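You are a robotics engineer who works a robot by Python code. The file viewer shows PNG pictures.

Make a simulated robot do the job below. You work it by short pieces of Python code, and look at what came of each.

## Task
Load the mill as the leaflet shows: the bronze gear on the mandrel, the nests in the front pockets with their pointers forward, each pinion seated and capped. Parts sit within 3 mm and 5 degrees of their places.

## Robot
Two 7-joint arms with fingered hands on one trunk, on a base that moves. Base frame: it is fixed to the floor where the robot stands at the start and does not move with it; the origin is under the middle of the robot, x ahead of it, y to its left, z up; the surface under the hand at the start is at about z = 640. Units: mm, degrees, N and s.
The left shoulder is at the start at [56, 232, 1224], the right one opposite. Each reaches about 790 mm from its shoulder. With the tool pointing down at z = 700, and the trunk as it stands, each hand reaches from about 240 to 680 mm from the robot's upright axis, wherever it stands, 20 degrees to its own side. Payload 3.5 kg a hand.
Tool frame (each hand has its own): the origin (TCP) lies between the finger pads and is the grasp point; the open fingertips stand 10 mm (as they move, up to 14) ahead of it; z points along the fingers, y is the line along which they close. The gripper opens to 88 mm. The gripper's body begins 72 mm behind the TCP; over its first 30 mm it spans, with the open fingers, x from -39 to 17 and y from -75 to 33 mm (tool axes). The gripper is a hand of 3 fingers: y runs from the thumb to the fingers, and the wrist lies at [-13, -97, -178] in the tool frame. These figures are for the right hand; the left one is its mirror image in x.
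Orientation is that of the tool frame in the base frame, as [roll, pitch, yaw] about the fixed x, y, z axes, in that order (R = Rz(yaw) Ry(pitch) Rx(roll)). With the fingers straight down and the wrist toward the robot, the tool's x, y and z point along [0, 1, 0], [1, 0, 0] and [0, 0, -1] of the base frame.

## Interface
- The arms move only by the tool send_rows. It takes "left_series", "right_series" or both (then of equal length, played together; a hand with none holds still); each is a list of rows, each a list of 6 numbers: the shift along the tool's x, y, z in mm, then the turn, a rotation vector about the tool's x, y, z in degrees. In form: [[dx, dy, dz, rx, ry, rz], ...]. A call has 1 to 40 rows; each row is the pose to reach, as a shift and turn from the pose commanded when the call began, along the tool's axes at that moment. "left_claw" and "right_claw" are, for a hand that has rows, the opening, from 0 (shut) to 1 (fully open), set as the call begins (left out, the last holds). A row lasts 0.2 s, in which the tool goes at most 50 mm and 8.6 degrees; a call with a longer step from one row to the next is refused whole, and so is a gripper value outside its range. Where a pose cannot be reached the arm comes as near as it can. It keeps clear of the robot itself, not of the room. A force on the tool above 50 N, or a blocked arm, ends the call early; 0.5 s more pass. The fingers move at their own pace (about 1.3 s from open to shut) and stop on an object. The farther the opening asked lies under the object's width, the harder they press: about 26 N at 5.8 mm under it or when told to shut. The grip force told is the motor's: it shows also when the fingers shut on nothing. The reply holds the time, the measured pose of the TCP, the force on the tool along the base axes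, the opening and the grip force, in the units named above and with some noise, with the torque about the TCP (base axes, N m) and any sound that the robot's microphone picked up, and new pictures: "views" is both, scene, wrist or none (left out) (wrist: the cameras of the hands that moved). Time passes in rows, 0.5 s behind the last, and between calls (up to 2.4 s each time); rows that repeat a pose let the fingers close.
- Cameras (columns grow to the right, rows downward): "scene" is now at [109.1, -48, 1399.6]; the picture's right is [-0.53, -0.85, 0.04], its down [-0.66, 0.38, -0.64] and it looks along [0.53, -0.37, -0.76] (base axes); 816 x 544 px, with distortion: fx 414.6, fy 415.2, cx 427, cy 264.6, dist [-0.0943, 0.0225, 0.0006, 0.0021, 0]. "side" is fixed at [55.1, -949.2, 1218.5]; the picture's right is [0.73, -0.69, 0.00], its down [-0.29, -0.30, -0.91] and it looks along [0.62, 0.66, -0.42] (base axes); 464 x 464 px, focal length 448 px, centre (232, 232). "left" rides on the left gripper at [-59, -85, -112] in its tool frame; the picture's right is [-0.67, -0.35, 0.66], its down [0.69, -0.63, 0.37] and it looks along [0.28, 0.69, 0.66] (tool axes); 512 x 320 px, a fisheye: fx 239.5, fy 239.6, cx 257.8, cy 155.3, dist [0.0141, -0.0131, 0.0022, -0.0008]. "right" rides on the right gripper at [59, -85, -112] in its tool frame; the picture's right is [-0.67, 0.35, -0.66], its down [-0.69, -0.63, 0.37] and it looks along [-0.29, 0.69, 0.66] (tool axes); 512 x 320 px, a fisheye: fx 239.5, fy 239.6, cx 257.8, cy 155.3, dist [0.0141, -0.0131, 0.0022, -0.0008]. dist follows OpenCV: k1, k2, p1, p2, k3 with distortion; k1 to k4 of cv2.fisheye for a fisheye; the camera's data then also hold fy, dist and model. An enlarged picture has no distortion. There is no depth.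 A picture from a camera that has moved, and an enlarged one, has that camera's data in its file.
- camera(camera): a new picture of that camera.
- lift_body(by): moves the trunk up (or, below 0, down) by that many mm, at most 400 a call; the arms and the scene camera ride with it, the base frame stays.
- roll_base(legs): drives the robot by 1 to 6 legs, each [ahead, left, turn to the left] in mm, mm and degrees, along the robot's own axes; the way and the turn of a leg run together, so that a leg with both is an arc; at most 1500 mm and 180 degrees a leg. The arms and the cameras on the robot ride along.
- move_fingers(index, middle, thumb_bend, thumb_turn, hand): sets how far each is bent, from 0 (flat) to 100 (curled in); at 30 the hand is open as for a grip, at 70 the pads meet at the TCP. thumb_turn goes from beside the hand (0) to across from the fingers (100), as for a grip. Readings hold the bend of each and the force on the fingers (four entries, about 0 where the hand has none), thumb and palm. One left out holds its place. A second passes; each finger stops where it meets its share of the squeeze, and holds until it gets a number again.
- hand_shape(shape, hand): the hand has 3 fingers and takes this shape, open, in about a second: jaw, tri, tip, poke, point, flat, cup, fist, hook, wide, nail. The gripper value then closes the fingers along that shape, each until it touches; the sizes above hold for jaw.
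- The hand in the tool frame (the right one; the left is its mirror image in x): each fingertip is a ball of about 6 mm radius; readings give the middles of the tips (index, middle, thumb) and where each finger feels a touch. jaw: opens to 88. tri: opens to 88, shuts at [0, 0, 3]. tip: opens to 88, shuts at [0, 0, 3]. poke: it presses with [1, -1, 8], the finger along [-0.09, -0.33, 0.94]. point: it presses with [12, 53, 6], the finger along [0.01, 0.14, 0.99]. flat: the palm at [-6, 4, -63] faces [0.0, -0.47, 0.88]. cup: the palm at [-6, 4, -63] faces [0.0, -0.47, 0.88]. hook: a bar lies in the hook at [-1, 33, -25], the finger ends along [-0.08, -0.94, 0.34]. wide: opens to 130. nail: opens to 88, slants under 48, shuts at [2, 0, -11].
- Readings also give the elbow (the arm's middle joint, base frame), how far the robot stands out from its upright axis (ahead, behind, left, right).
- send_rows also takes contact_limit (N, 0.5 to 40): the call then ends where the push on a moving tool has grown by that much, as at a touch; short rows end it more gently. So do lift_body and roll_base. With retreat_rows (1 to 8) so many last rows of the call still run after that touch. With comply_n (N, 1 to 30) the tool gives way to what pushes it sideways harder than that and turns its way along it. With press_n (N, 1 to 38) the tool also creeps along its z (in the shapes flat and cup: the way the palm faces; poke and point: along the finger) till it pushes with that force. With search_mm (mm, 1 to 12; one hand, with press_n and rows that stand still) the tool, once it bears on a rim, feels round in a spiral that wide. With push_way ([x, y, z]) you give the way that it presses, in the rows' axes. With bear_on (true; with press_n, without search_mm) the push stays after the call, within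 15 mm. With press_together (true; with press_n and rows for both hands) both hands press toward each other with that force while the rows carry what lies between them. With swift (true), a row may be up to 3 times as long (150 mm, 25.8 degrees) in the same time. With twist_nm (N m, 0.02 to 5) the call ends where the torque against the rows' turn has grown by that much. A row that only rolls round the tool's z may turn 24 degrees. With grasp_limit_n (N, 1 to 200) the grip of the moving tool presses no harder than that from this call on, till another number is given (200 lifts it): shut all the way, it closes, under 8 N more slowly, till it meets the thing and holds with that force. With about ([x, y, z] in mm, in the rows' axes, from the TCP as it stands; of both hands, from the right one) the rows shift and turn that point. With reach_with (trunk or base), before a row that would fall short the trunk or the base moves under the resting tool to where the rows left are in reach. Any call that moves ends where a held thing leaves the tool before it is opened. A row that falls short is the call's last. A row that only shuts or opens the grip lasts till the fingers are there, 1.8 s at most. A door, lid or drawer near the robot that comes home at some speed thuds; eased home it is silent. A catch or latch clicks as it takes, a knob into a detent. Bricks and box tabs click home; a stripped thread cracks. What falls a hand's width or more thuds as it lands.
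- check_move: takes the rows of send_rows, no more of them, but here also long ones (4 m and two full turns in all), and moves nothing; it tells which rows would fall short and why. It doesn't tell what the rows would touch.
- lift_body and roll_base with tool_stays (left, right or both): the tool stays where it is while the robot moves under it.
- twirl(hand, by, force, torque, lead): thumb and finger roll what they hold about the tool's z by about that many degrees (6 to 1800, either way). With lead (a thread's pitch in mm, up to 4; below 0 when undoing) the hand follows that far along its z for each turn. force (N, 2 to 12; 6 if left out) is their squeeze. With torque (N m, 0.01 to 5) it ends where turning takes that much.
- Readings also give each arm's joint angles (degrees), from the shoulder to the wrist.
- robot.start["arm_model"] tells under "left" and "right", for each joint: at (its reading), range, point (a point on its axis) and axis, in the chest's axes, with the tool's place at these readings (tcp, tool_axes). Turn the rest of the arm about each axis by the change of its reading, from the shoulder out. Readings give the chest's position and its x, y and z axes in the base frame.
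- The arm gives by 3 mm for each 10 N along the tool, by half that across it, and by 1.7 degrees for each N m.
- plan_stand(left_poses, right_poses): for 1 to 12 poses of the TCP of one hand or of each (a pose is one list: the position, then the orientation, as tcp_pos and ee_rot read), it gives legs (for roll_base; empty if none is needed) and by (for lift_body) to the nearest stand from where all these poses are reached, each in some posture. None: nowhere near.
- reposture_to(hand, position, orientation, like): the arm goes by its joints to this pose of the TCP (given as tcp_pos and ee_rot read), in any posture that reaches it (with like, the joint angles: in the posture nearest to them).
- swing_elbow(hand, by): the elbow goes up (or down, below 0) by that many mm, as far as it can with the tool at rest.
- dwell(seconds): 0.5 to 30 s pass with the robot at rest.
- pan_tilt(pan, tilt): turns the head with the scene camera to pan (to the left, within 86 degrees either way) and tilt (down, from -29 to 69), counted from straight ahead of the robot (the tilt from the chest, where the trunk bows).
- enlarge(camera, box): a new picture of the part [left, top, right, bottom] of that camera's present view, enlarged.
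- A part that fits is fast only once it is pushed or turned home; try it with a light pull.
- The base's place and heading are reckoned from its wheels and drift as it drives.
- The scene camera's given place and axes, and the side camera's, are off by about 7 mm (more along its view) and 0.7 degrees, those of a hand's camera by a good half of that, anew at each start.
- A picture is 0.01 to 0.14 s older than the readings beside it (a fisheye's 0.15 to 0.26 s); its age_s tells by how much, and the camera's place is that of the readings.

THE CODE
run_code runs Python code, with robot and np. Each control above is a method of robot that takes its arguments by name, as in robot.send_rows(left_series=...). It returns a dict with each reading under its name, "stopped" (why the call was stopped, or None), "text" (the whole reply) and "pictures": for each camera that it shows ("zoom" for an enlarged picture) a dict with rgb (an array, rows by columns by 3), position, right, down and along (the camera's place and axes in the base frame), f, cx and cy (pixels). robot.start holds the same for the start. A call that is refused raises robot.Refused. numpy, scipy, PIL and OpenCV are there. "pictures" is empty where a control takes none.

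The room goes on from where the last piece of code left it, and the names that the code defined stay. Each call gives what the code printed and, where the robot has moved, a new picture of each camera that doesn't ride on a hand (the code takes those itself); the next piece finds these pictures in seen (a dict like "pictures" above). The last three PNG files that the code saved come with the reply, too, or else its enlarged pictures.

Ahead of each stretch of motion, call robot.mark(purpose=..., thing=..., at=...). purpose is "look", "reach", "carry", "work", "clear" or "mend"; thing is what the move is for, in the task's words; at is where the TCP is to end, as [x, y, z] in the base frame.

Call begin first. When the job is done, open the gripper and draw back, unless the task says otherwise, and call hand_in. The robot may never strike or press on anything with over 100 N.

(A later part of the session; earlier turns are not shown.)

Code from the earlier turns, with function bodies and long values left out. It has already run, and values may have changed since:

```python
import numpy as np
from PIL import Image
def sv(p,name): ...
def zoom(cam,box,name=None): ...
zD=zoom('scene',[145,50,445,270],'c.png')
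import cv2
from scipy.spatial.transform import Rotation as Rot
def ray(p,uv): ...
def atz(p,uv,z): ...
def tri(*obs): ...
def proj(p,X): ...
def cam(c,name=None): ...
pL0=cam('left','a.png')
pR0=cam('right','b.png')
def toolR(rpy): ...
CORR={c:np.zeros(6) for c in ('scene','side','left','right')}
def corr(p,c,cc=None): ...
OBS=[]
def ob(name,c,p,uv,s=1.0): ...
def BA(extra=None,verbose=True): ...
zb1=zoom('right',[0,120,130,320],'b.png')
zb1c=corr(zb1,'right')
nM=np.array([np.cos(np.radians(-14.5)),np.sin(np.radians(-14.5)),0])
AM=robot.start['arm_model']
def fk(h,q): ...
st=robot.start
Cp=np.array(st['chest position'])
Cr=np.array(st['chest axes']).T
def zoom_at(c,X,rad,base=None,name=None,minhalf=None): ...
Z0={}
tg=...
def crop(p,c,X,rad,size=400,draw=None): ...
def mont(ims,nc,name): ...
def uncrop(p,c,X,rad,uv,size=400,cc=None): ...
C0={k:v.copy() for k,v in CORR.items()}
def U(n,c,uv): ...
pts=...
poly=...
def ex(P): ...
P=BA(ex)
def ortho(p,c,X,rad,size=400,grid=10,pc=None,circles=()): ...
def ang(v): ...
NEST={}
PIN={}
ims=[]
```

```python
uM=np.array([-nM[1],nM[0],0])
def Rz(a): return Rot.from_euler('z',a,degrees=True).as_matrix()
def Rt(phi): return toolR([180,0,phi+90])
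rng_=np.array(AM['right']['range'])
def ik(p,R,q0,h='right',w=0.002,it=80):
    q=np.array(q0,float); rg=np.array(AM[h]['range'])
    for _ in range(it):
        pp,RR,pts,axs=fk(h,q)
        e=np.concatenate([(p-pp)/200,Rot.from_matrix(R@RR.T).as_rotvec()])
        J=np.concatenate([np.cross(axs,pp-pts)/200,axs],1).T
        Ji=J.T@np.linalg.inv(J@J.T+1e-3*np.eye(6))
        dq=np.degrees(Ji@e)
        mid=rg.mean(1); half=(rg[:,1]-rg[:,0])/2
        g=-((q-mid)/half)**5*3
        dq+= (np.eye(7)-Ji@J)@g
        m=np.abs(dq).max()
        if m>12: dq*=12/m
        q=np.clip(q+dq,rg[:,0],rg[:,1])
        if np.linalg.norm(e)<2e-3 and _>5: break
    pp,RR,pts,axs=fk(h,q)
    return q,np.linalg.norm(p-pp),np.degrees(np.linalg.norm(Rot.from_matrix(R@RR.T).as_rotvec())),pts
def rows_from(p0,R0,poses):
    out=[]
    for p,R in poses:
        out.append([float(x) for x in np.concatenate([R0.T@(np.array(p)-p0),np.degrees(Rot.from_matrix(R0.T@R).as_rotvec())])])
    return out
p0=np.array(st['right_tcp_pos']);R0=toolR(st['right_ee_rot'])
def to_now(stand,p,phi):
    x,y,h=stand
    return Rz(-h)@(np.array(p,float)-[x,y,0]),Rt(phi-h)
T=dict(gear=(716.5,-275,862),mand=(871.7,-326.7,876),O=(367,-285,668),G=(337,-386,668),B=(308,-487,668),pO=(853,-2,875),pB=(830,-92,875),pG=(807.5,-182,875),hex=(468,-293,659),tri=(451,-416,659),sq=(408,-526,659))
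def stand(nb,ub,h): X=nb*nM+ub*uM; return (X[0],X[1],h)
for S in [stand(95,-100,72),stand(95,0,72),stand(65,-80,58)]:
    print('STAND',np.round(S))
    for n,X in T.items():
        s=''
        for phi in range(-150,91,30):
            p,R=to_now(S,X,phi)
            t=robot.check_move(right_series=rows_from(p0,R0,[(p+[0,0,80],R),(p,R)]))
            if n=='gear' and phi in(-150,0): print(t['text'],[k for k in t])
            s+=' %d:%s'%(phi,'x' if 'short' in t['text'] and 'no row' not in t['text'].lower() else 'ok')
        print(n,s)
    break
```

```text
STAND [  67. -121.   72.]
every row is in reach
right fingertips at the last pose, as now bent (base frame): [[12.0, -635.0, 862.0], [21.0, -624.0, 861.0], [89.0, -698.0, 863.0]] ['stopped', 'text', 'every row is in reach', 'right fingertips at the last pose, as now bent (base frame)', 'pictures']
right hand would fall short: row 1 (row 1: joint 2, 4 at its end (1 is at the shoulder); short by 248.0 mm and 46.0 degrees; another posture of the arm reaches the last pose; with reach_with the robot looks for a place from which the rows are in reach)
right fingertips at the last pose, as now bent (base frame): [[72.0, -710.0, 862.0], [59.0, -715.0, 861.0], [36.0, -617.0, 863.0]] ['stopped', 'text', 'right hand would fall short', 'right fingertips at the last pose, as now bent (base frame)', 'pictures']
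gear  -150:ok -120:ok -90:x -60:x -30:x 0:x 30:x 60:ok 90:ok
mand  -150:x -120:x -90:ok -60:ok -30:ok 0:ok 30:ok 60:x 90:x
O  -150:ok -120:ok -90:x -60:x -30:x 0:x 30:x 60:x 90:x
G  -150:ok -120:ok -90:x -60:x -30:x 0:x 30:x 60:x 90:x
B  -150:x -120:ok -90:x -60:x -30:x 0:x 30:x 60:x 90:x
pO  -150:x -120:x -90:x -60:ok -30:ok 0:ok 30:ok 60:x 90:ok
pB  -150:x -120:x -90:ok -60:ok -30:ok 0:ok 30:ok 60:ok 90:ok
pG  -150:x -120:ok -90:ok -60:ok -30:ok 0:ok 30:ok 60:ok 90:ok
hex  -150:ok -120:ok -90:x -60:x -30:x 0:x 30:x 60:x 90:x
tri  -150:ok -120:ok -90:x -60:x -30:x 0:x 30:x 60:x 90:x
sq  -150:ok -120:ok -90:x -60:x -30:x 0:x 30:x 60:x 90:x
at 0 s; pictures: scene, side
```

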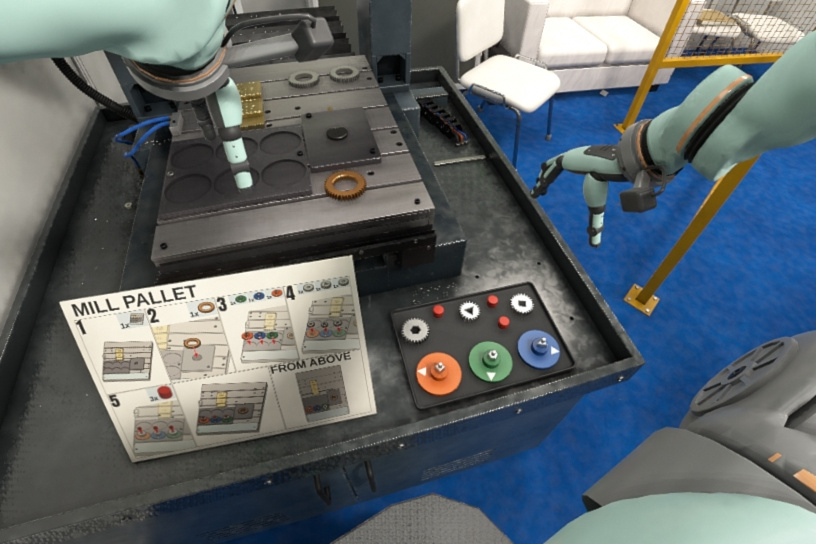

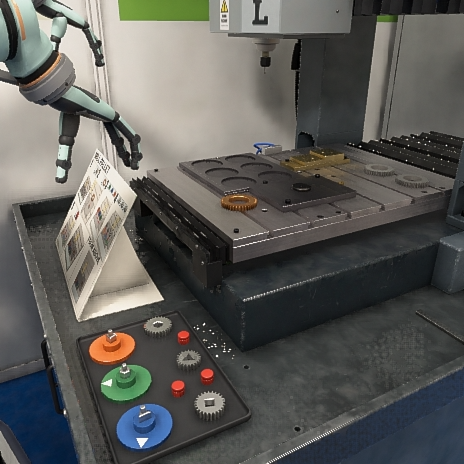

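```python
import time
def chest_pose(S,p,phi,dz=0):
    pp,R=to_now(S,p,phi)
    return Cr.T@(pp-Cp-[0,0,dz]),Cr.T@R
def margin(q): return np.minimum(q-rng_[:,0],rng_[:,1]-q)
rs=np.random.RandomState(0)
def sols(S,X,phi,n=10,dz=0):
    p,R=chest_pose(S,X,phi,dz); out=[]
    for i in range(n):
        q0=np.array([rs.uniform(-40,60),rs.uniform(10,90),rs.uniform(-100,100),rs.uniform(40,110),*rs.uniform(-120,120,3)])
        q,e,a,pts=ik(p,R,q0,it=60)
        if e<1.5 and a<1: out.append((margin(q).min(),q,pts[3]))
    out.sort(key=lambda t:-t[0]); return out
S=stand(95,-100,72)
t0=time.time()
np.set_printoptions(precision=0,suppress=True,linewidth=160)
for n,phis in (('mand',(-30,0)),('pO',(0,30)),('pG',(-20,20)),('O',(-100,-60,0)),('B',(-30,30,60)),('sq',(-60,0)),('hex',(-60,0))):
    for phi in phis:
        o=sols(S,T[n],phi,8)
        print(n,phi,len(o))
        seen_=[]
        for m,q,el in o:
            if any(np.abs(q-s).max()<35 for s in seen_): continue
            seen_.append(q); print('    ',round(m),q,'elbow',el)
print(time.time()-t0)
```

```text
mand -30 7
     57 [  7.  39.  90.  70.  15. -88.  38.] elbow [  74. -451. -211.]
     39 [ -1. 108. -81.  70. -88.  12. -88.] elbow [  41. -534.   66.]
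     17 [-49.  71.  28.  68.  69. -58.  91.] elbow [ -87. -514.  -42.]
     8 [-58. 101. -13.  68.  91. -22. 100.] elbow [   3. -534.   57.]
mand 0 7
     55 [-11.  42.  80.  67.  51. -82.  16.] elbow [ -11. -459. -200.]
     27 [ 25.  48. 120.  66.  11. -87. -21.] elbow [ 136. -475. -162.]
     17 [-49.  63.  36.  65.  82. -43.  37.] elbow [-110. -498.  -65.]
     12 [ -53.   68.   30.   65. -111.   35. -160.] elbow [-106. -506.  -39.]
     1 [-65.  93.  -2.  64. -26.   7. 170.] elbow [ -38. -531.   42.]
     1 [-65.  93.  -2.  64. 158.  -7.  -8.] elbow [ -38. -531.   42.]
pO 0 8
     66 [  9.  44.  35.  78.  38. -92.  66.] elbow [ 105. -456. -198.]
     47 [ 34.  24.  71.  79.   4. -88.  29.] elbow [ 224. -366. -205.]
     30 [ 54.  21.  96.  79. 120.  73. 142.] elbow [ 294. -337. -145.]
     0 [   8.   44.   34.   78.  164.   92. -168.] elbow [ 102. -459. -196.]
pO 30 5
     63 [ -3.  56.  27.  75.  63. -70.  35.] elbow [  51. -496. -156.]
     56 [-10.  85.  -8.  74.  78. -40.  49.] elbow [  41. -539.  -33.]
     38 [ 59.  29. 109.  76.  -4. -84. -36.] elbow [ 298. -367. -112.]
     0 [   1.   50.   34.   75. -164.   76.  168.] elbow [  67. -480. -178.]
pG -20 5
     46 [   9.   23.   73.   98.   22. -103.   51.] elbow [  98. -378. -260.]
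     29 [ 58.  28. 118.  97. 120.  71. 128.] elbow [ 293. -363. -124.]
     27 [-24. 116. -43.  96.  58. -33. 145.] elbow [  60. -520.  108.]
     12 [-54.  82.  22.  94.  64. -65. 119.] elbow [ -59. -528.    3.]
     0 [ -18.   39.   48.   97.  164.  101. -158.] elbow [ -34. -443. -210.]
pG 20 7
     51 [-11.  31.  66.  93.  60. -91.  22.] elbow [ -10. -415. -240.]
     36 [  39.   29.  111.   93.   24. -107.  -25.] elbow [ 222. -391. -189.]
     31 [  28.  116. -101.   94.  126.   15.   11.] elbow [  34. -523.  104.]
     20 [-46.  59.  37.  92.  69. -51.  45.] elbow [-115. -489.  -86.]
     15 [ -51.   64.   33.   91. -134.   44. -154.] elbow [-113. -499.  -57.]
     12 [  20.  116.  -94.   94.  -47.  -16. -160.] elbow [  37. -523.  105.]
O -100 7
     29 [ -28.   58.  -48.  115.   63.  -94. -116.] elbow [ -69. -475. -157.]
     28 [  13.   66. -102.  116.   60.  -67.  -97.] elbow [  86. -502. -140.]
     17 [-48.  -6.   9. 114. 130. 118. -72.] elbow [-166. -189. -224.]
     7 [  10.   67.  -98.  116. -157.   68.   44.] elbow [  76. -503. -140.]
     1 [-45.  34. -20. 114. 163. 113. -27.] elbow [-162. -378. -186.]
     1 [ -44.  -19.   21.  114.   18. -113.  171.] elbow [-131. -134. -232.]
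O -60 5
     27 [  -4.   59.  -88.  117.   50. -105. -111.] elbow [  21. -481. -178.]
     8 [-58.  -5.  -3. 115.  -4. -90. 154.] elbow [-199. -179. -190.]
     2 [-56. -21.  10. 115. 123.  78. -90.] elbow [-162. -106. -193.]
O 0 3
     7 [-54.  39. -41. 110. -27. -80. 165.] elbow [-196. -383. -142.]
     6 [-60.  30. -31. 110. 108.  69. -65.] elbow [-224. -337. -136.]
B -30 1
     1 [-65.  33. -41.  87. 106.  69. -16.] elbow [-240. -337. -105.]
B 30 4
     32 [ -34.   41. -104.   66.  -25. -111. -140.] elbow [-142. -397. -190.]
     7 [ -59.   36.  -54.   66.  -78.  -76. -159.] elbow [-222. -356. -124.]
     0 [-66.  29. -37.  65.  47.  65. -14.] elbow [-243. -322. -111.]
B 60 6
     14 [-52.  41. -67.  57.  46.  84. -33.] elbow [-198. -382. -140.]
     11 [ -52.  -12.   68.   57.  126.  -92. -104.] elbow [-189. -174. -199.]
     3 [ -21.   -3.  144.   57.   88. -138.  -92.] elbow [ -92. -234. -274.]
     0 [ -66.   27.  -26.   57. -136.  -65. -156.] elbow [-243. -316. -116.]
     0 [-20.  -1. 147.  57. 160. 139. -19.] elbow [ -90. -240. -275.]
sq -60 6
     38 [ -28.   61.  -91.   88.    7.  -65. -113.] elbow [ -83. -479. -140.]
     8 [-58. -12.  40.  87.   8. -38.  96.] elbow [-199. -160. -184.]
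     6 [ -5. -17. 128.  88.  32. -51.  12.] elbow [  -2. -171. -291.]
sq 0 3
     11 [-52. -12.  60.  67. -82.  39.  91.] elbow [-187. -170. -200.]
     2 [-64.  -1.  30.  67. -33.  25.  72.] elbow [-230. -205. -156.]
hex -60 7
     33 [  -7.   70.  -78.  111.   46.  -86. -131.] elbow [  15. -513. -125.]
     17 [-49.  10.   6. 109.  14. -94. 154.] elbow [-182. -268. -213.]
     8 [  37.   59. -139.  110.   45.  -67. -102.] elbow [ 175. -475. -134.]
     0 [-35. -23.  39. 110.  -6. -76. 111.] elbow [ -94. -129. -251.]
hex 0 7
     31 [-35.  63. -59. 107. 123.  82. -41.] elbow [ -91. -485. -123.]
     11 [-55.  44. -26. 106. -23. -62. 154.] elbow [-188. -407. -127.]
     6 [ -26.   66.  -71.  107.   -5.  -87. -166.] elbow [ -59. -497. -126.]
     6 [-60.   2.  11. 105. -17. -31.  87.] elbow [-218. -218. -175.]
     2 [ -57.   -7.   20.  106.  162.   27. -131.] elbow [-198. -177. -191.]
     0 [-47. -23.  40. 106.  26. -29.  15.] elbow [-140. -119. -219.]
2.2818493843078613
at 0 s; pictures: none, as the robot has not moved
```

```python
def sols(S,X,phi,n=10,dz=0,h='left'):
    p,R=chest_pose(S,X,phi,dz); out=[]
    for i in range(n):
        q0=np.array([rs.uniform(-40,60),rs.uniform(10,90),rs.uniform(-100,100),rs.uniform(40,110),*rs.uniform(-120,120,3)])
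        q,e,a,pts=ik(p,R,q0,h=h,it=60)
        if e<1.5 and a<1: out.append((margin(q).min(),q,pts[3]))
    out.sort(key=lambda t:-t[0]); return out
def toW(S,pc):
    return Rz(S[2])@(Cp+Cr@pc)+[S[0],S[1],0]
S=stand(95,40,-98)
print(S)
for n,phis in (('gear',(-45,-20)),('mand',(-40,-15)),('pO',(-20,10)),('pB',(-60,-30,0)),('pG',(-50,-20)),('O',(-130,-100)),('G',(-70,-40)),('B',(0,30)),('sq',(-75,0)),('tri',(-90,-20)),('hex',(-90,-40))):
    for phi in phis:
        o=sols(S,T[n],phi,14)
        print(n,phi,len(o))
        seen_=[]
        for m,q,el in o:
            if any(np.abs(q-s).max()<30 for s in seen_) or m<12: continue
            w=toW(S,el)
            seen_.append(q); print('    ',round(m),q,'elbow n,u,z',np.array([w@nM,w@uM,w[2]]))
```

```text
(np.float64(101.9892259980979), np.float64(14.939805229952373), -98)
gear -45 11
     35 [-19.  27.  52. 109.  55. -89.  40.] elbow n,u,z [477. 154. 960.]
     35 [  40.   13.  106.  109.   26. -108.  -19.] elbow n,u,z [ 433. -142.  964.]
     28 [ 43.  14. 109. 109. 136. 107.  89.] elbow n,u,z [ 436. -154.  975.]
gear -20 8
     34 [-30.  44.  35. 110.  50. -93.  91.] elbow n,u,z [ 533.  189. 1028.]
     33 [  -5.   18.   57.  111.   36. -105.   59.] elbow n,u,z [449.  81. 923.]
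     26 [ 62.  16. 121. 111.  -7. -78. -27.] elbow n,u,z [ 429. -225. 1046.]
mand -40 14
     61 [ 17.  42.  79.  63.  33. -85.   5.] elbow n,u,z [ 563.  -14. 1001.]
     32 [ -1. 101. -56.  62. 132. -12.  17.] elbow n,u,z [ 638.   48. 1232.]
     28 [ 41.  43. 108.  63. 136.  81. 111.] elbow n,u,z [ 563. -107. 1045.]
     23 [ 54.  49. 124.  62. -16. -73. -39.] elbow n,u,z [ 574. -136. 1094.]
mand -15 10
     64 [ 14.  41.  68.  66.  21. -85.  41.] elbow n,u,z [558.  -8. 995.]
     47 [-19.  91. -15.  64.  79. -45.  87.] elbow n,u,z [ 637.   75. 1196.]
     45 [ 18. 102. -73.  66.  88. -29.  90.] elbow n,u,z [ 639.   30. 1236.]
     45 [  39.  102.  -98.   66. -103.   25. -102.] elbow n,u,z [ 638.   16. 1243.]
     35 [ -20.   88.   -8.   64. -129.   49. -120.] elbow n,u,z [ 635.   83. 1185.]
     30 [ 54.  43. 117.  66. -30. -63.  -8.] elbow n,u,z [ 552. -156. 1078.]
pO -20 9
     36 [  -6.  108. -111.   87.  -52.  -48. -106.] elbow n,u,z [ 629.   74. 1269.]
     29 [-37.  25.  78.  87.  67. -77.  23.] elbow n,u,z [ 447.  248. 1012.]
     26 [   4.   32.  121.   87.   42. -105.   -6.] elbow n,u,z [516.  69. 958.]
pO 10 9
     46 [-17.  23.  90.  93.  39. -96.  50.] elbow n,u,z [463. 163. 956.]
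     27 [ 13.  32. 120.  92. 137.  94. 137.] elbow n,u,z [519.  17. 957.]
     15 [-51. 113. -58.  92. 140.  22.  54.] elbow n,u,z [ 625.   58. 1288.]
pB -60 11
     49 [ -17.   30.   92.   81.   82. -104.  -13.] elbow n,u,z [494. 161. 974.]
     38 [-15. 109. -94.  81.  75.  60.  33.] elbow n,u,z [ 629.   71. 1271.]
     23 [  14.   40.  124.   81.   55. -130.  -29.] elbow n,u,z [550.  22. 984.]
pB -30 10
     47 [  -3.   24.   99.   94.   54. -104.    7.] elbow n,u,z [481.  92. 940.]
     33 [-21. 114. -83.  94. 108.  40.  38.] elbow n,u,z [ 623.   56. 1297.]
     31 [-35.  27.  70.  94.  67. -78.  27.] elbow n,u,z [ 463.  233. 1007.]
     23 [  24.  115. -124.   93.  -56.  -36. -125.] elbow n,u,z [ 620.   69. 1300.]
     13 [ 35.  45. 134.  93. 128. 106.  75.] elbow n,u,z [ 566.  -73. 1026.]
pB 0 13
     45 [-20.  24.  75.  99.  44. -97.  58.] elbow n,u,z [465. 170. 961.]
     31 [ 26.  29. 116.  99. 133.  94. 128.] elbow n,u,z [510. -56. 964.]
     15 [ 45.  42. 132.  98.  -9. -81. -23.] elbow n,u,z [ 554. -120. 1042.]
pG -50 10
     49 [   1.   26.   91.   93.   61. -108.   -1.] elbow n,u,z [492.  64. 942.]
     33 [-33.  35.  61.  92.  75. -75.  15.] elbow n,u,z [ 499.  216. 1018.]
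     30 [-34. 117. -60.  92.  97.  38.  34.] elbow n,u,z [ 622.   40. 1302.]
     20 [ -46.  117.  -50.   91.  -62.  -39. -125.] elbow n,u,z [ 622.   34. 1300.]
pG -20 11
     44 [-18.  27.  67. 100.  50. -93.  48.] elbow n,u,z [481. 156. 963.]
     32 [ 38.  28. 115. 100.  11. -96. -13.] elbow n,u,z [ 503. -112.  986.]
     12 [ 62.  45. 135.  99. -12. -79. -50.] elbow n,u,z [ 553. -171. 1105.]
O -130 14
     40 [-12.  56. -36. 104.  36. -23.  13.] elbow n,u,z [ 572.  105. 1023.]
     39 [  5.  68. -63. 105.  -9. -19.  71.] elbow n,u,z [ 607.   40. 1061.]
     38 [  34.   70. -102.  105.  126.   32.  -74.] elbow n,u,z [ 613.  -48. 1095.]
     22 [ -22.   35.  -11.  104. -142.   43.  135.] elbow n,u,z [488. 158. 968.]
     17 [-17.  -6.  26. 104.  63. -81. -50.] elbow n,u,z [305. 116. 911.]
O -100 12
     36 [-27.  14.  -2. 108.  29. -46.   7.] elbow n,u,z [387. 181. 940.]
     35 [-21.  41. -25. 109.   9. -41.  53.] elbow n,u,z [511. 154. 983.]
     35 [-11.  55. -44. 109.  -3. -44.  84.] elbow n,u,z [ 567.  103. 1015.]
     28 [  32.   66. -101.  110.  136.   61.  -76.] elbow n,u,z [ 603.  -50. 1074.]
G -70 11
     45 [ -3.  29. -27.  99.   7. -71.  88.] elbow n,u,z [468.  58. 928.]
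     28 [ -9.   5.  -4.  98.  -1. -63.  55.] elbow n,u,z [355.  79. 901.]
     12 [  10.   44.  -49.   99.  152.   76. -110.] elbow n,u,z [534.   5. 970.]
G -40 12
     42 [  1.  19. -25.  94.   7. -96. 118.] elbow n,u,z [424.  32. 909.]
     34 [   2.   19.  -25.   94.  130.   96. -120.] elbow n,u,z [427.  30. 910.]
     16 [  24.   43.  -64.   95.   37. -103.  156.] elbow n,u,z [527. -63. 980.]
B 0 12
     28 [  64.   25. -108.   51. -136.   88.  -51.] elbow n,u,z [ 418. -236. 1057.]
     21 [  32.   -2.    3.   50.   -3. -107.  145.] elbow n,u,z [ 330. -136.  943.]
     14 [  33.   -9.   19.   50.   98.  100. -105.] elbow n,u,z [ 301. -138.  947.]
B 30 11
sq -75 8
     66 [ 26.  43. -46.  68.  24. -47.  84.] elbow n,u,z [532. -77. 991.]
     42 [ 15.  19.  -1.  67.  15. -51.  44.] elbow n,u,z [439. -48. 924.]
     24 [ 20.   1.  30.  67.   6. -50.  14.] elbow n,u,z [360. -72. 914.]
     15 [  67.   44. -132.   68.   20.  -35.  155.] elbow n,u,z [ 511. -211. 1103.]
sq 0 12
     32 [ 39.  10.   5.  34.  -2. -91. 135.] elbow n,u,z [ 388. -168.  970.]
     30 [  59.   28. -103.   35. -134.   78.  -64.] elbow n,u,z [ 441. -217. 1041.]
     25 [ 41.  20. -30.  35.  31. -94. 147.] elbow n,u,z [ 422. -172.  983.]
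     21 [ 45.  -2.  53.  35. -50. -77. 120.] elbow n,u,z [ 342. -185.  978.]
     19 [ 40.  17. -19.  35. 145.  94. -93.] elbow n,u,z [ 413. -169.  977.]
     18 [  61.   -5.  110.   35. -109.  -57.  116.] elbow n,u,z [ 325. -222. 1018.]
tri -90 14
     58 [ -4.  37. -13.  86.  31. -41.  35.] elbow n,u,z [513.  68. 956.]
     57 [  6.  56. -41.  87.  17. -34.  74.] elbow n,u,z [ 578.   27. 1016.]
     57 [ 23.  65. -72.  87.   2. -34. 110.] elbow n,u,z [ 602.  -31. 1063.]
tri -20 11
     42 [  7.  28. -19.  82.  20. -97. 130.] elbow n,u,z [472.   3. 930.]
     33 [   5.   10.    4.   82.  127.   89. -124.] elbow n,u,z [392.   7. 903.]
hex -90 10
     43 [-18.  58. -32. 101.  -3. -32.  85.] elbow n,u,z [ 574.  128. 1037.]
     42 [-24.  46. -17. 100.  13. -32.  53.] elbow n,u,z [ 530.  163. 1005.]
     40 [-26.  18.   9. 100.  39. -42.   3.] elbow n,u,z [415. 178. 945.]
     31 [ 27.  74. -99. 102. 133.  51. -58.] elbow n,u,z [ 620.  -19. 1099.]
hex -40 9
     41 [-21.  22.  -7. 103.   1. -73.  98.] elbow n,u,z [429. 155. 938.]
     21 [-20.  -2.  14. 103.  -6. -62.  66.] elbow n,u,z [318. 133. 914.]
at 0 s; pictures: none, as the robot has not moved
```

```python
def W(n,u,z): return n*nM+u*uM+np.array([0,0,z])
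# leaflet as point cloud (face + back leg)
LA=np.array([503.6,-194.4,912]);LB=np.array([631.6,203.8,908]);LC=np.array([362.9,-147.4,642]);LD=LC+(LB-LA)*[1,1,0]
LE=LA*[1,1,0]+[0,0,642]+0*nM;LF=LE+(LB-LA)*[1,1,0]
g=np.linspace(0,1,22)
LEAF=np.array([LA+(LB-LA)*a+(E-LA)*b for E in (LC,LE) for a in g for b in g])
from scipy.spatial import cKDTree
LT=cKDTree(LEAF)
def clear_leaf(S,q,h):
    p,R,pts,axs=fk(h,q); sg=-1 if h=='left' else 1
    seg=lambda a,b,r:[(a+(b-a)*t,r) for t in np.linspace(0,1,8)]
    B=seg(pts[1],pts[3],55)+seg(pts[3],pts[5],48)+seg(pts[5],p+R@[0,-20,-80],48)+[(p+R@[59*sg,-85,-112],30),(p+R@[50*sg,-110,-140],25)]
    Xw=np.array([toW(S,b[0]) for b in B]); d=LT.query(Xw)[0]-np.array([b[1] for b in B])
    return d.min()
def simpath(S,q,wps,h,step=40):
    res=[]; 
    for (X0,f0),(X1,f1) in zip(wps[:-1],wps[1:]):
        X0=np.array(X0,float);X1=np.array(X1,float)
        n=int(max(np.linalg.norm(X1-X0)/step,abs(f1-f0)/8,1))+1
        for t in np.linspace(0,1,n+1)[1:]:
            p,R=chest_pose(S,X0+(X1-X0)*t,f0+(f1-f0)*t)
            qn,e,a,pts=ik(p,R,q,h=h,it=12)
            res.append((e+a,margin(qn).min(),clear_leaf(S,qn,h),np.abs(qn-q).max(),abs(qn[5]))); q=qn
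    r=np.array(res); return q,(r[:,0].max(),r[:,1].min(),r[:,2].min(),r[:,3].max(),r[:,4].min(),r[:,4].max())
def job(a,b,fa,fb):
    A=np.array(T[a],float);B=np.array(T[b],float)
    via=W(600,-200,960)
    return [(B+[0,0,60],fb),(via,(fa+fb)/2),(A+[0,0,130],fa),(A,fa),(A+[0,0,130],fa),(via,(fa+fb)/2),(B+[0,0,60],fb),(B,fb)]
t0=time.time()
for h,S in [('left',stand(92,ub,-104.5)) for ub in (20,-30,-80)]+[('right',stand(92,ub,75.5)) for ub in (-140,-200)]:
    print(h,np.round(S))
    for a,b,d,fbs in (('O','pO',111,(10,30,50)),('B','pB',-64,(-30,-50,-70,-90)),('G','pG',21.6,(-30,0)),('sq','pO',66.6,(10,)),('tri','pB',83,(10,)),('hex','pG',16,(-20,)),('gear','mand',0,(-35,))):
        for fb in fbs:
            wps=job(a,b,fb-d,fb)
            p,R=chest_pose(S,*wps[0])
            q,e,an,_=ik(p,R,[5,45,65,70,30,-85,30],h=h)
            q,r=simpath(S,q,wps,h)
            print('  ',a,fb,'err,margin,leaf,step,j6min,j6max',np.array(r))
print(time.time()-t0)
```

```text
left [  94.   -4. -104.]
   O 10 err,margin,leaf,step,j6min,j6max [ 20.   0.  17.  17.  42. 147.]
   O 30 err,margin,leaf,step,j6min,j6max [ 38.   0.  10.  15.  43. 156.]
   O 50 err,margin,leaf,step,j6min,j6max [ 28.   0.  -1.  16.  56. 150.]
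   B -30 err,margin,leaf,step,j6min,j6max [ 27.   0.   4.  12. 101. 153.]
   B -50 err,margin,leaf,step,j6min,j6max [  0.   1.  22.  18. 103. 163.]
   B -70 err,margin,leaf,step,j6min,j6max [  4.   0.  13.  18. 106. 155.]
   B -90 err,margin,leaf,step,j6min,j6max [  0.   1.  17.  16. 100. 134.]
   G -30 err,margin,leaf,step,j6min,j6max [  5.   0.  20.  12.  81. 150.]
   G 0 err,margin,leaf,step,j6min,j6max [  0.   2.   1.   9.  94. 146.]
   sq 10 err,margin,leaf,step,j6min,j6max [  1.   0.  24.   9.  62. 146.]
   tri 10 err,margin,leaf,step,j6min,j6max [  4.   0.  12.  13.  53. 150.]
   hex -20 err,margin,leaf,step,j6min,j6max [  3.   0.  15.  14.  63. 154.]
   gear -35 err,margin,leaf,step,j6min,j6max [  3.   0.  -2.  14.  74. 152.]
left [  82.  -52. -104.]
   O 10 err,margin,leaf,step,j6min,j6max [ 46.   0.  17.  15.  39. 132.]
   O 30 err,margin,leaf,step,j6min,j6max [ 73.   0.  20.  24.  36. 162.]
   O 50 err,margin,leaf,step,j6min,j6max [ 65.   0.   1.  23.  48. 155.]
   B -30 err,margin,leaf,step,j6min,j6max [ 35.   0.  14.  17.  97. 158.]
   B -50 err,margin,leaf,step,j6min,j6max [772.   0.  48.  97.   2. 155.]
   B -70 err,margin,leaf,step,j6min,j6max [ 32.   0.  32.  19. 104. 153.]
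   B -90 err,margin,leaf,step,j6min,j6max [ 24.   0.  49.  20. 100. 128.]
   G -30 err,margin,leaf,step,j6min,j6max [ 41.   0.  30.  12.  78. 136.]
   G 0 err,margin,leaf,step,j6min,j6max [ 30.   0.   6.  13.  93. 149.]
   sq 10 err,margin,leaf,step,j6min,j6max [ 31.   0.  40.  13.  64. 154.]
   tri 10 err,margin,leaf,step,j6min,j6max [ 35.   0.  18.  21.  50. 155.]
   hex -20 err,margin,leaf,step,j6min,j6max [ 34.   0.  23.  23.  57. 158.]
   gear -35 err,margin,leaf,step,j6min,j6max [ 31.   0.   1.  13.  74. 152.]
left [  69. -100. -104.]
   O 10 err,margin,leaf,step,j6min,j6max [ 59.   0.  17.  16.  42. 125.]
   O 30 err,margin,leaf,step,j6min,j6max [ 90.   0.  32.  20.  28. 155.]
   O 50 err,margin,leaf,step,j6min,j6max [ 96.   0.   8.  36.  35. 162.]
   B -30 err,margin,leaf,step,j6min,j6max [ 39.   0.  24.  19.  93. 162.]
   B -50 err,margin,leaf,step,j6min,j6max [266.   0.  53.  61.   3. 164.]
   B -70 err,margin,leaf,step,j6min,j6max [ 61.   0.  77.  19. 101. 139.]
   B -90 err,margin,leaf,step,j6min,j6max [ 56.   0.  83.  33.  93. 124.]
   G -30 err,margin,leaf,step,j6min,j6max [ 74.   0.  40.  12.  68. 127.]
   G 0 err,margin,leaf,step,j6min,j6max [ 70.   0.  16.  17.  91. 157.]
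   sq 10 err,margin,leaf,step,j6min,j6max [ 52.   0.  27.  14.  64. 151.]
   tri 10 err,margin,leaf,step,j6min,j6max [ 52.   0.  28.  19.  45. 144.]
   hex -20 err,margin,leaf,step,j6min,j6max [ 57.   0.  26.  20.  47. 144.]
   gear -35 err,margin,leaf,step,j6min,j6max [ 51.   0.   8.  14.  75. 135.]
right [  54. -159.   76.]
   O 10 err,margin,leaf,step,j6min,j6max [ 81.   0. -17.  12.  60. 142.]
   O 30 err,margin,leaf,step,j6min,j6max [ 96.   0.  -1.  34.  75. 143.]
   O 50 err,margin,leaf,step,j6min,j6max [106.   0.  17.  39.  78. 118.]
   B -30 err,margin,leaf,step,j6min,j6max [ 41.   0.   5.  25. 108. 162.]
   B -50 err,margin,leaf,step,j6min,j6max [357.   0.  32.  81.   5. 164.]
   B -70 err,margin,leaf,step,j6min,j6max [104.   0.  47.  18.  83. 154.]
   B -90 err,margin,leaf,step,j6min,j6max [158.   0.  65.  19.  68. 140.]
   G -30 err,margin,leaf,step,j6min,j6max [275.   0.  13.  13.  47. 145.]
   G 0 err,margin,leaf,step,j6min,j6max [299.   0.   8.  21.  63. 139.]
   sq 10 err,margin,leaf,step,j6min,j6max [ 44.   0.   8.  22.  50. 160.]
   tri 10 err,margin,leaf,step,j6min,j6max [ 45.   0.  -1.  21.  58. 156.]
   hex -20 err,margin,leaf,step,j6min,j6max [ 49.   0.  -7.  23.  45. 157.]
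   gear -35 err,margin,leaf,step,j6min,j6max [ 45.   0.   7.  13.  85. 150.]
right [  39. -217.   76.]
   O 10 err,margin,leaf,step,j6min,j6max [ 86.   0. -16.  14.  59. 135.]
   O 30 err,margin,leaf,step,j6min,j6max [122.   0. -21.  27.  44. 153.]
   O 50 err,margin,leaf,step,j6min,j6max [114.   0.  23.  19.  70. 126.]
   B -30 err,margin,leaf,step,j6min,j6max [ 44.   0.  27.  36. 109. 164.]
   B -50 err,margin,leaf,step,j6min,j6max [103.   0.  37.  19.  97. 157.]
   B -70 err,margin,leaf,step,j6min,j6max [175.   0.  64.  20.  80. 137.]
   B -90 err,margin,leaf,step,j6min,j6max [244.   0.  72.  39.  64. 129.]
   G -30 err,margin,leaf,step,j6min,j6max [275.   0.  17.  13.  42. 136.]
   G 0 err,margin,leaf,step,j6min,j6max [358.   0.  23.  23.  58. 159.]
   sq 10 err,margin,leaf,step,j6min,j6max [ 64.   0.  16.  14.  50. 152.]
   tri 10 err,margin,leaf,step,j6min,j6max [ 68.   0.   9.  15.  57. 145.]
   hex -20 err,margin,leaf,step,j6min,j6max [ 75.   0.  -7.  18.  39. 144.]
   gear -35 err,margin,leaf,step,j6min,j6max [ 68.   0.  18.  13.  82. 140.]
24.974814653396606
at 0 s; pictures: none, as the robot has not moved
```

```python
def job(a,b,fa,fb):
    A=np.array(T[a],float);B=np.array(T[b],float)
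    if a=='gear': return [(A+[0,0,60],fa),(A,fa),(A+[0,0,40],fa),(B+[0,0,30],fb),(B,fb)]
    v1=W(545,-350,820);v2=W(650,-320,925);v3=W(760,-150,925)
    up=[(A+[0,0,60],fa),(v1,fa*.75+fb*.25),(v2,fa*.6+fb*.4),(v3,fa*.35+fb*.65),(B+[0,0,50],fb)]
    return up[::-1]+[(A,fa)]+up+[(B,fb)]
t0=time.time()
for h,S in [('left',stand(92,ub,-104.5)) for ub in (50,10,-30)]:
    print(h,np.round(S))
    for a,b,d,fbs in (('O','pO',111,(-10,10,30)),('B','pB',-64,(-40,-55,-70,-90)),('G','pG',21.6,(-40,-20)),('sq','pO',66.6,(0,)),('sq','pO',-23.4,(-30,)),('tri','pB',83,(0,)),('tri','pB',-37,(-50,)),('hex','pG',16,(-30,)),('hex','pG',76,(-10,)),('gear','mand',0,(-35,))):
        for fb in fbs:
            wps=job(a,b,fb-d,fb)
            p,R=chest_pose(S,*wps[0])
            q,e,an,_=ik(p,R,[5,55,55,70,30,-85,30],h=h)
            q,r=simpath(S,q,wps,h)
            print('  ',a,d,fb,'err,margin,leaf,step,j6min,j6max',np.array(r))
print(time.time()-t0)
```

```text
left [ 102.   25. -104.]
   O 111 -10 err,margin,leaf,step,j6min,j6max [  0.  25.  -4.   8.  51. 111.]
   O 111 10 err,margin,leaf,step,j6min,j6max [  0.  22.   5.   7.  43. 120.]
   O 111 30 err,margin,leaf,step,j6min,j6max [  0.  20.   9.   8.  47. 125.]
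   B -64 -40 err,margin,leaf,step,j6min,j6max [  0.   7.   7.  12. 103. 132.]
   B -64 -55 err,margin,leaf,step,j6min,j6max [  0.  10.   6.   9. 100. 133.]
   B -64 -70 err,margin,leaf,step,j6min,j6max [  0.  16.   1.   9. 101. 130.]
   B -64 -90 err,margin,leaf,step,j6min,j6max [  0.  24.  -1.  11.  95. 119.]
   G 21.6 -40 err,margin,leaf,step,j6min,j6max [  0.  29.  -1.   7.  71. 119.]
   G 21.6 -20 err,margin,leaf,step,j6min,j6max [  0.  21.  10.   7.  83. 126.]
   sq 66.6 0 err,margin,leaf,step,j6min,j6max [  0.  29.  11.  11.  56. 124.]
   sq -23.4 -30 err,margin,leaf,step,j6min,j6max [  0.  21.   9.  13.  88. 131.]
   tri 83 0 err,margin,leaf,step,j6min,j6max [  0.  28. -11.  11.  49. 121.]
   tri -37 -50 err,margin,leaf,step,j6min,j6max [  0.  26.   6.   8.  91. 130.]
   hex 16 -30 err,margin,leaf,step,j6min,j6max [  0.  26.   7.   7.  61. 124.]
   hex 76 -10 err,margin,leaf,step,j6min,j6max [  0.  27. -37.   8.  40. 120.]
   gear 0 -35 err,margin,leaf,step,j6min,j6max [  0.  30.   3.  12.  79. 110.]
left [  92.  -13. -104.]
   O 111 -10 err,margin,leaf,step,j6min,j6max [  0.  22.  -2.   9.  50. 110.]
   O 111 10 err,margin,leaf,step,j6min,j6max [  0.  19.   4.   8.  38. 121.]
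   O 111 30 err,margin,leaf,step,j6min,j6max [  0.  17.  10.   9.  42. 128.]
   B -64 -40 err,margin,leaf,step,j6min,j6max [  0.   3.   9.  10.  99. 135.]
   B -64 -55 err,margin,leaf,step,j6min,j6max [  0.   8.  12.  10.  98. 136.]
   B -64 -70 err,margin,leaf,step,j6min,j6max [  0.  14.   7.  11. 101. 132.]
   B -64 -90 err,margin,leaf,step,j6min,j6max [  0.  22.  -3.  13.  96. 119.]
   G 21.6 -40 err,margin,leaf,step,j6min,j6max [  0.  24.  -2.   7.  68. 120.]
   G 21.6 -20 err,margin,leaf,step,j6min,j6max [  0.  22.  12.   7.  82. 129.]
   sq 66.6 0 err,margin,leaf,step,j6min,j6max [  0.  24.  12.  11.  57. 127.]
   sq -23.4 -30 err,margin,leaf,step,j6min,j6max [  0.  20.  13.  12.  88. 134.]
   tri 83 0 err,margin,leaf,step,j6min,j6max [  0.  24.  -8.  12.  47. 123.]
   tri -37 -50 err,margin,leaf,step,j6min,j6max [  0.  24.  13.   8.  91. 133.]
   hex 16 -30 err,margin,leaf,step,j6min,j6max [  0.  22.   9.   8.  57. 127.]
   hex 76 -10 err,margin,leaf,step,j6min,j6max [  0.  23. -36.   9.  35. 121.]
   gear 0 -35 err,margin,leaf,step,j6min,j6max [  0.  29.   7.  12.  80. 110.]
left [  82.  -52. -104.]
   O 111 -10 err,margin,leaf,step,j6min,j6max [  0.  19.  -2.  10.  52. 110.]
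   O 111 10 err,margin,leaf,step,j6min,j6max [  0.  16.   5.   8.  33. 121.]
   O 111 30 err,margin,leaf,step,j6min,j6max [  0.  14.  13.  10.  36. 129.]
   B -64 -40 err,margin,leaf,step,j6min,j6max [  0.   1.  13.  10.  95. 138.]
   B -64 -55 err,margin,leaf,step,j6min,j6max [  0.   6.  16.  11.  97. 139.]
   B -64 -70 err,margin,leaf,step,j6min,j6max [  0.  13.  14.  13. 100. 133.]
   B -64 -90 err,margin,leaf,step,j6min,j6max [  0.  18.   2.  16.  94. 118.]
   G 21.6 -40 err,margin,leaf,step,j6min,j6max [  0.  18.   1.   7.  64. 120.]
   G 21.6 -20 err,margin,leaf,step,j6min,j6max [  0.  19.  17.   7.  80. 131.]
   sq 66.6 0 err,margin,leaf,step,j6min,j6max [  0.  18.  17.  11.  58. 128.]
   sq -23.4 -30 err,margin,leaf,step,j6min,j6max [  0.  19.  16.  11.  85. 136.]
   tri 83 0 err,margin,leaf,step,j6min,j6max [  0.  18.  -3.  13.  44. 124.]
   tri -37 -50 err,margin,leaf,step,j6min,j6max [  0.  19.  19.  10.  90. 135.]
   hex 16 -30 err,margin,leaf,step,j6min,j6max [  0.  18.  12.   9.  51. 128.]
   hex 76 -10 err,margin,leaf,step,j6min,j6max [  0.  18. -36.  10.  31. 122.]
   gear 0 -35 err,margin,leaf,step,j6min,j6max [  0.  29.  11.  12.  80. 108.]
15.03541111946106
at 0 s; pictures: none, as the robot has not moved
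```

```python
np.set_printoptions(precision=1,suppress=True,linewidth=160)
zh1=zoom('side',[0,320,110,464],'a.png')
zh2=zoom('left',[400,240,512,320],'b.png')
zh3=zoom('scene',[300,440,400,520],'c.png')
```

```text
at 0 s; pictures: a.png, b.png, c.png
```

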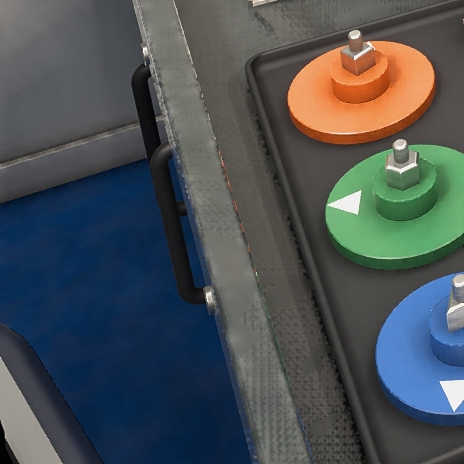

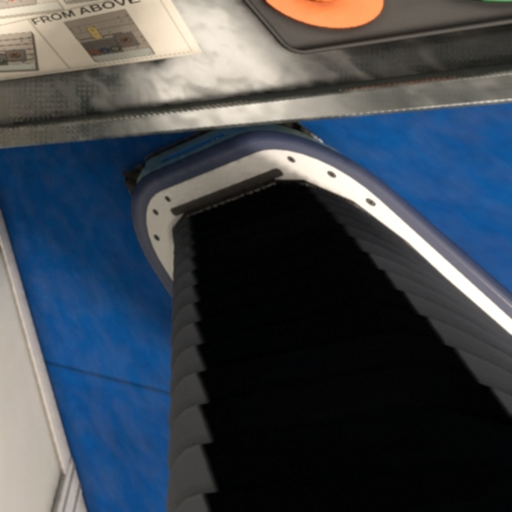

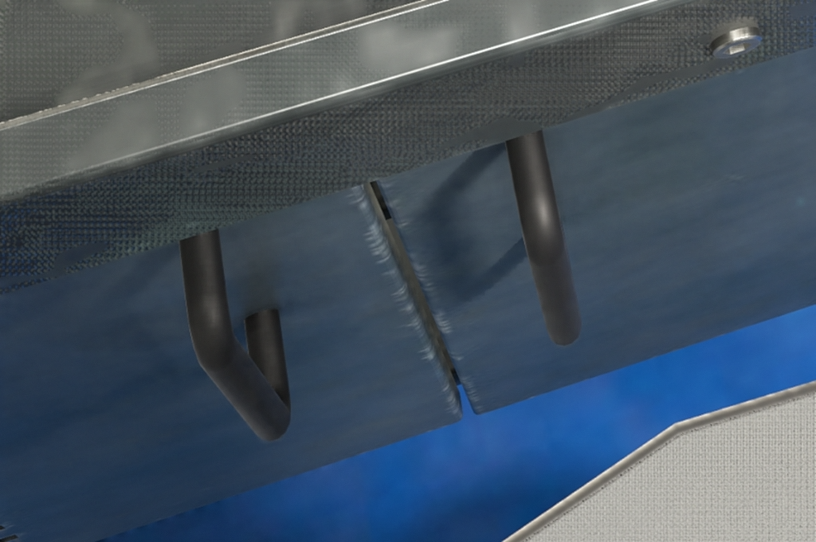

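```python
h1,h2,h3=corr(zh1,'side'),corr(zh2,'left'),corr(zh3,'scene')
def nuz(X): return np.array([X@nM,X@uM,X[2]])
for a,b in (((160,158),(543,240)),((190,297),(566,330)),((140,78),(213,350))):
    X,e=tri((h1,a),(h3,b)); print('handle',nuz(X),e)
for a,b in (((291,159),(125,149)),((332,174),(120,165)),((371,202),(103,185))):
    X,e=tri((h2,a),(zb1c,b)); print('base screw',X,e)
for uv in [(285,133),(320,147),(250,130),(135,190),(140,235),(400,200),(511,297)]:
    print(uv,atz(h2,uv,330))
for uv in [(0,322),(25,340),(103,460)]:
    print('side',atz(h1,uv,330))
print('wall',nuz(atz(h1,(0,200),0)),nuz(atz(h1,(130,160),0)), nuz(atz(h2,(45,365),0)))
for uv in [(305,182),(178,220),(511,400)]:
    print('bellows',[atz(h2,uv,z) for z in (350,650)])
```

```text
handle [314.7 -16.7 513.9] [0.16, 0.16]
handle [314.4 -17.3 382.9] [0.46, 0.46]
handle [314.9  84.  512.1] [0.71, 0.71]
base screw [ 179.3 -128.5  244.5] [0.19, 0.19]
base screw [ 156.5 -156.7  271. ] [0.04, 0.04]
base screw [ 118.6 -166.7  257.5] [1.07, 1.07]
(285, 133) [ 222.6 -151.9  330. ]
(320, 147) [ 197.2 -172.8  330. ]
(250, 130) [ 239.8 -115.7  330. ]
(135, 190) [228.2 114.6 330. ]
(140, 235) [178.6 156.2 330. ]
(400, 200) [ 131.4 -192.3  330. ]
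(511, 297) [  46.5 -192.9  330. ]
side [199.2  35.  330. ]
side [207.1   4.1 330. ]
side [ 209.8 -139.3  330. ]
wall [156.4 646.5   0. ] [298.6 644.5   0. ] [-195.6  639.5    0. ]
bellows [array([ 176.3, -119.1,  350. ]), array([ 245.3, -124.1,  650. ])]
bellows [array([184. ,  76.9, 350. ]), array([250.4,   7.4, 650. ])]
bellows [array([  -3.8, -108.7,  350. ]), array([ 124.4, -117.1,  650. ])]
at 0 s; pictures: none, as the robot has not moved
```

```python
a=ortho(pR0,'right',[0,-300,0],900,size=600,grid=300); b=ortho(pL0,'left',[0,-300,0],900,size=600,grid=300)
mont([a,b],2,'a.png')
S=stand(105,-20,-104.5); print(S)
for nm,(p,phi) in dict(gear=(T['gear'],-40),mand=(T['mand'],-30)).items():
    for q0 in ([5,55,45,70,30,-85,30],[-10,75,10,80,50,-60,70],[0,100,-50,80,80,-30,90]):
        pc,Rc=chest_pose(S,np.array(p)+[0,0,70],phi); q,e,an,pts=ik(pc,Rc,q0,h='left')
        print(nm,q,round(e),nuz(toW(S,pts[3])),round(clear_leaf(S,q,'left')))
```

```text
(np.float64(96.64790215861248), np.float64(-45.652853233278506), -104.5)
gear [ -18.    18.7   80.2  118.9   69.5 -113.4   38.7] 0 [464.3  60.3 945.7] 27
gear [-65.1  41.7  52.3 117.5  66.4 -63.2  62.3] 0 [ 518.6  199.7 1153.5] 156
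gear [  44.8  138.1 -121.9  118.1  -19.2  -21.   170.5] 0 [ 577.6   20.8 1372.6] 156
mand [-11.5  45.4  78.9  76.6  54.4 -95.9  31. ] 0 [ 578.1    8.9 1017.1] 57
mand [-53.9  64.2  48.5  75.1  80.1 -57.4  50.1] 0 [ 605.   105.3 1169. ] 210
mand [-24.6 119.2 -68.9  76.3  71.   18.4  96.3] 0 [ 623.   -82.1 1315.7] 286
at 0 s; pictures: a.png
```

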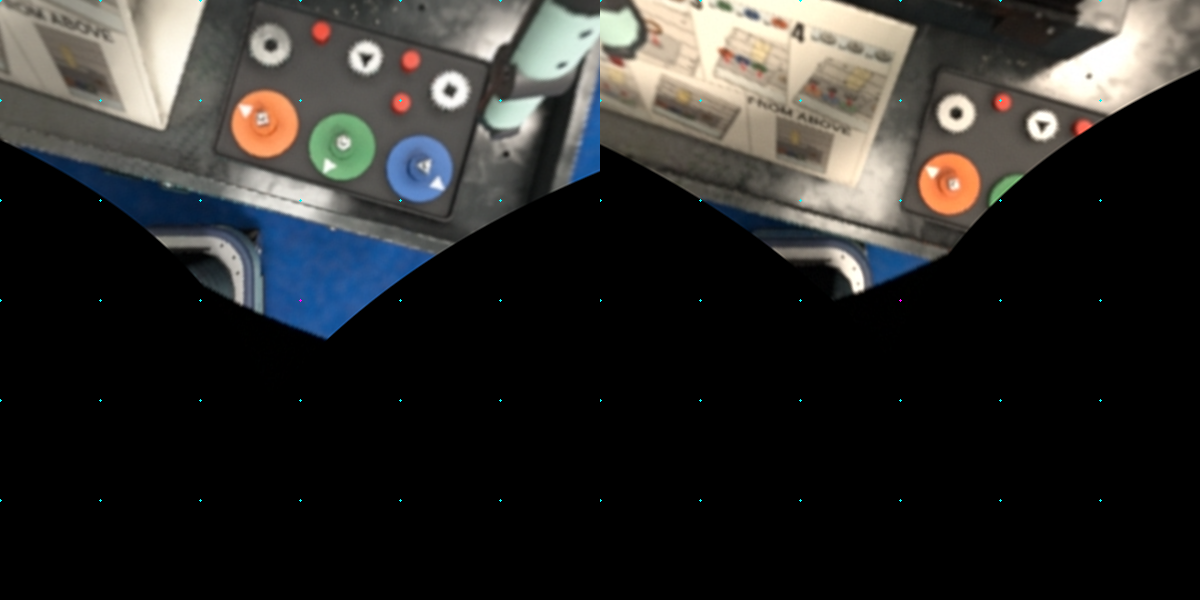

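```python
zb3=zoom('right',[0,200,280,320]); zb4=zoom('left',[300,220,512,320])
mont([ortho(zb1,'right',[0,-300,0],900,size=450,grid=300),ortho(zb3,'right',[0,-300,0],900,size=450,grid=300),ortho(zb4,'left',[0,-300,0],900,size=450,grid=300)],3,'a.png')
```

```text
at 0 s; pictures: a.png
```

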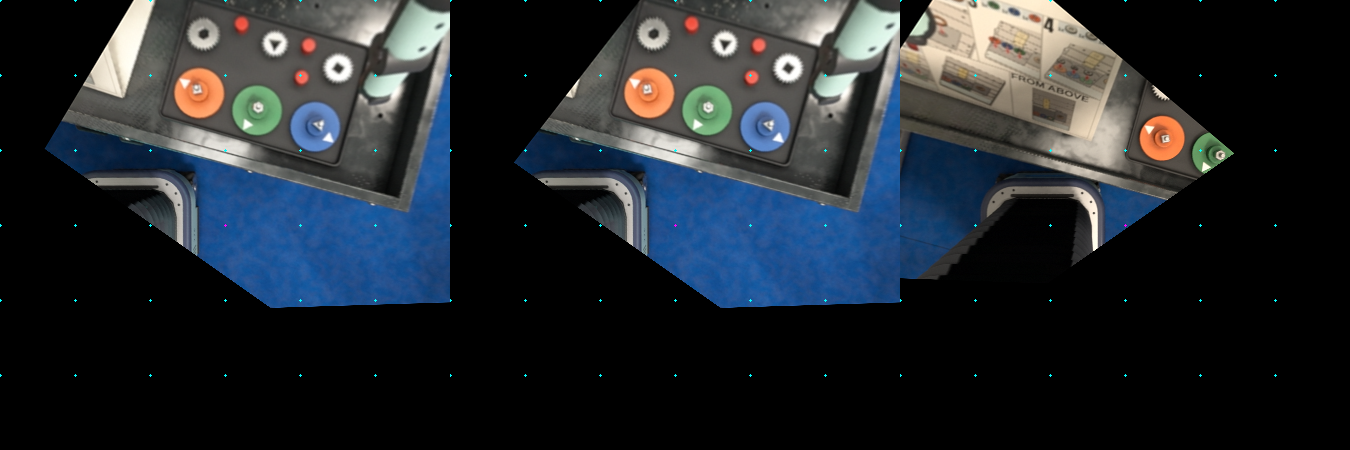

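```python
robot.mark(purpose='look',thing='free room for the turn of the base',at=[float(x) for x in st['left_tcp_pos']])
r=robot.pan_tilt(pan=-86,tilt=50); print(r['text'][-400:])
pS1=r['pictures']['scene']
Image.fromarray(ortho(pS1,'scene',[0,-600,0],1200,size=600,grid=300)).save('a.png')
```

```text
[-0.7, -50.7, 0.7]]
right_joint angles: [14.0, 147.0, -43.3, 139.1, 39.3, -5.1, 94.3]
right_elbow: [38.6, -421.9, 1440.7]
trunk travel left (down, up): [-277.0, 178.0]
robot x, y, heading: [-2.3, -0.2, 0.1]
stands out: [536.0, 230.0, 303.0, 497.0]
chest position: [-1.6, -2.1, 1201.7]
chest axes: [[0.9962, 0.0001, -0.087], [0.0, 1.0, 0.0015], [0.087, -0.0015, 0.9962]]
head pan, tilt: [-85.8, 50.0]
at 2 s; pictures: scene, side, a.png
```

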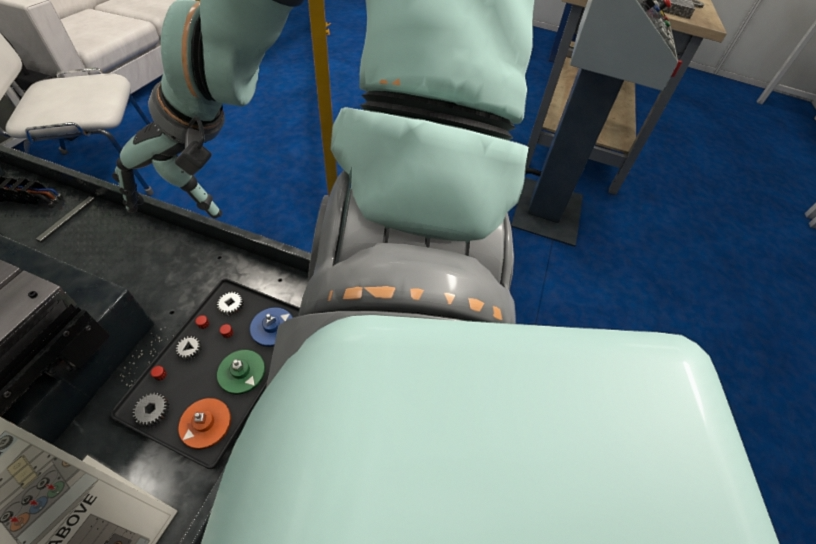

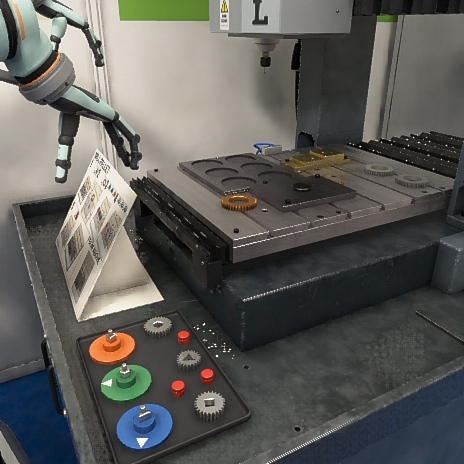

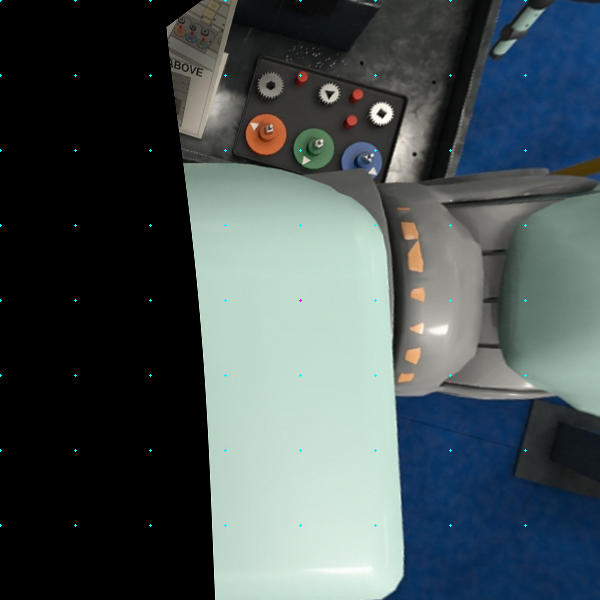

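```python
zS1=zoom('scene',[120,280,300,460],'a.png')
robot.mark(purpose='reach',thing='bronze gear (stand side-on to the mill)',at=[716,-275,930])
r=robot.roll_base(legs=[[0,0,-104.5],[20,105,0]]); print(r['text'])
```

```text
time_s: 7.8
left_tcp_pos: [-86.5, -485.2, 1149.0]
left_ee_rot: [-180.0, 0.1, -13.6]
left_wrist_force: [0.1, 0.2, -0.5]
left_ft_torque: [-0.01, 0.0, 0.05]
left_grip_width: 87.6
left_gripper_force: 0.1
left_shape: jaw
left_bend: [30.0, 30.0, 30.0, 97.0]
left_finger forces: [0.0, 0.0, 0.0, 0.0, 0.0, 0.1]
left_fingertips: [[-5.1, 49.4, 2.0], [9.0, 50.3, 3.1], [0.7, -49.7, 0.9]]
left_joint angles: [115.2, 28.3, -78.6, 93.1, 107.4, -103.6, 123.1]
left_elbow: [231.5, -427.1, 1338.4]
right_tcp_pos: [-375.3, -264.8, 1043.6]
right_ee_rot: [-179.9, -0.1, -13.7]
right_wrist_force: [-0.7, 0.0, -0.1]
right_ft_torque: [-0.04, 0.01, -0.02]
right_grip_width: 87.7
right_gripper_force: 0.0
right_shape: jaw
right_bend: [30.0, 30.0, 30.0, 97.0]
right_finger forces: [0.0, 0.0, 0.0, 0.0, 0.0, 0.0]
right_fingertips: [[5.1, 49.0, 1.7], [-8.7, 49.6, 3.1], [-0.7, -50.7, 0.7]]
right_joint angles: [13.9, 146.8, -43.3, 139.0, 39.3, -5.0, 94.3]
right_elbow: [-320.3, 17.0, 1441.4]
trunk travel left (down, up): [-277.0, 178.0]
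robot x, y, heading: [97.6, -44.7, -103.6]
stands out: [536.0, 261.0, 305.0, 496.0]
chest position: [98.3, -42.9, 1200.4]
chest axes: [[-0.2338, -0.9684, -0.0873], [0.9721, -0.2347, -0.0003], [-0.0202, -0.0849, 0.9962]]
head pan, tilt: [-85.8, 50.0]
at 8 s; pictures: scene, side, a.png
```

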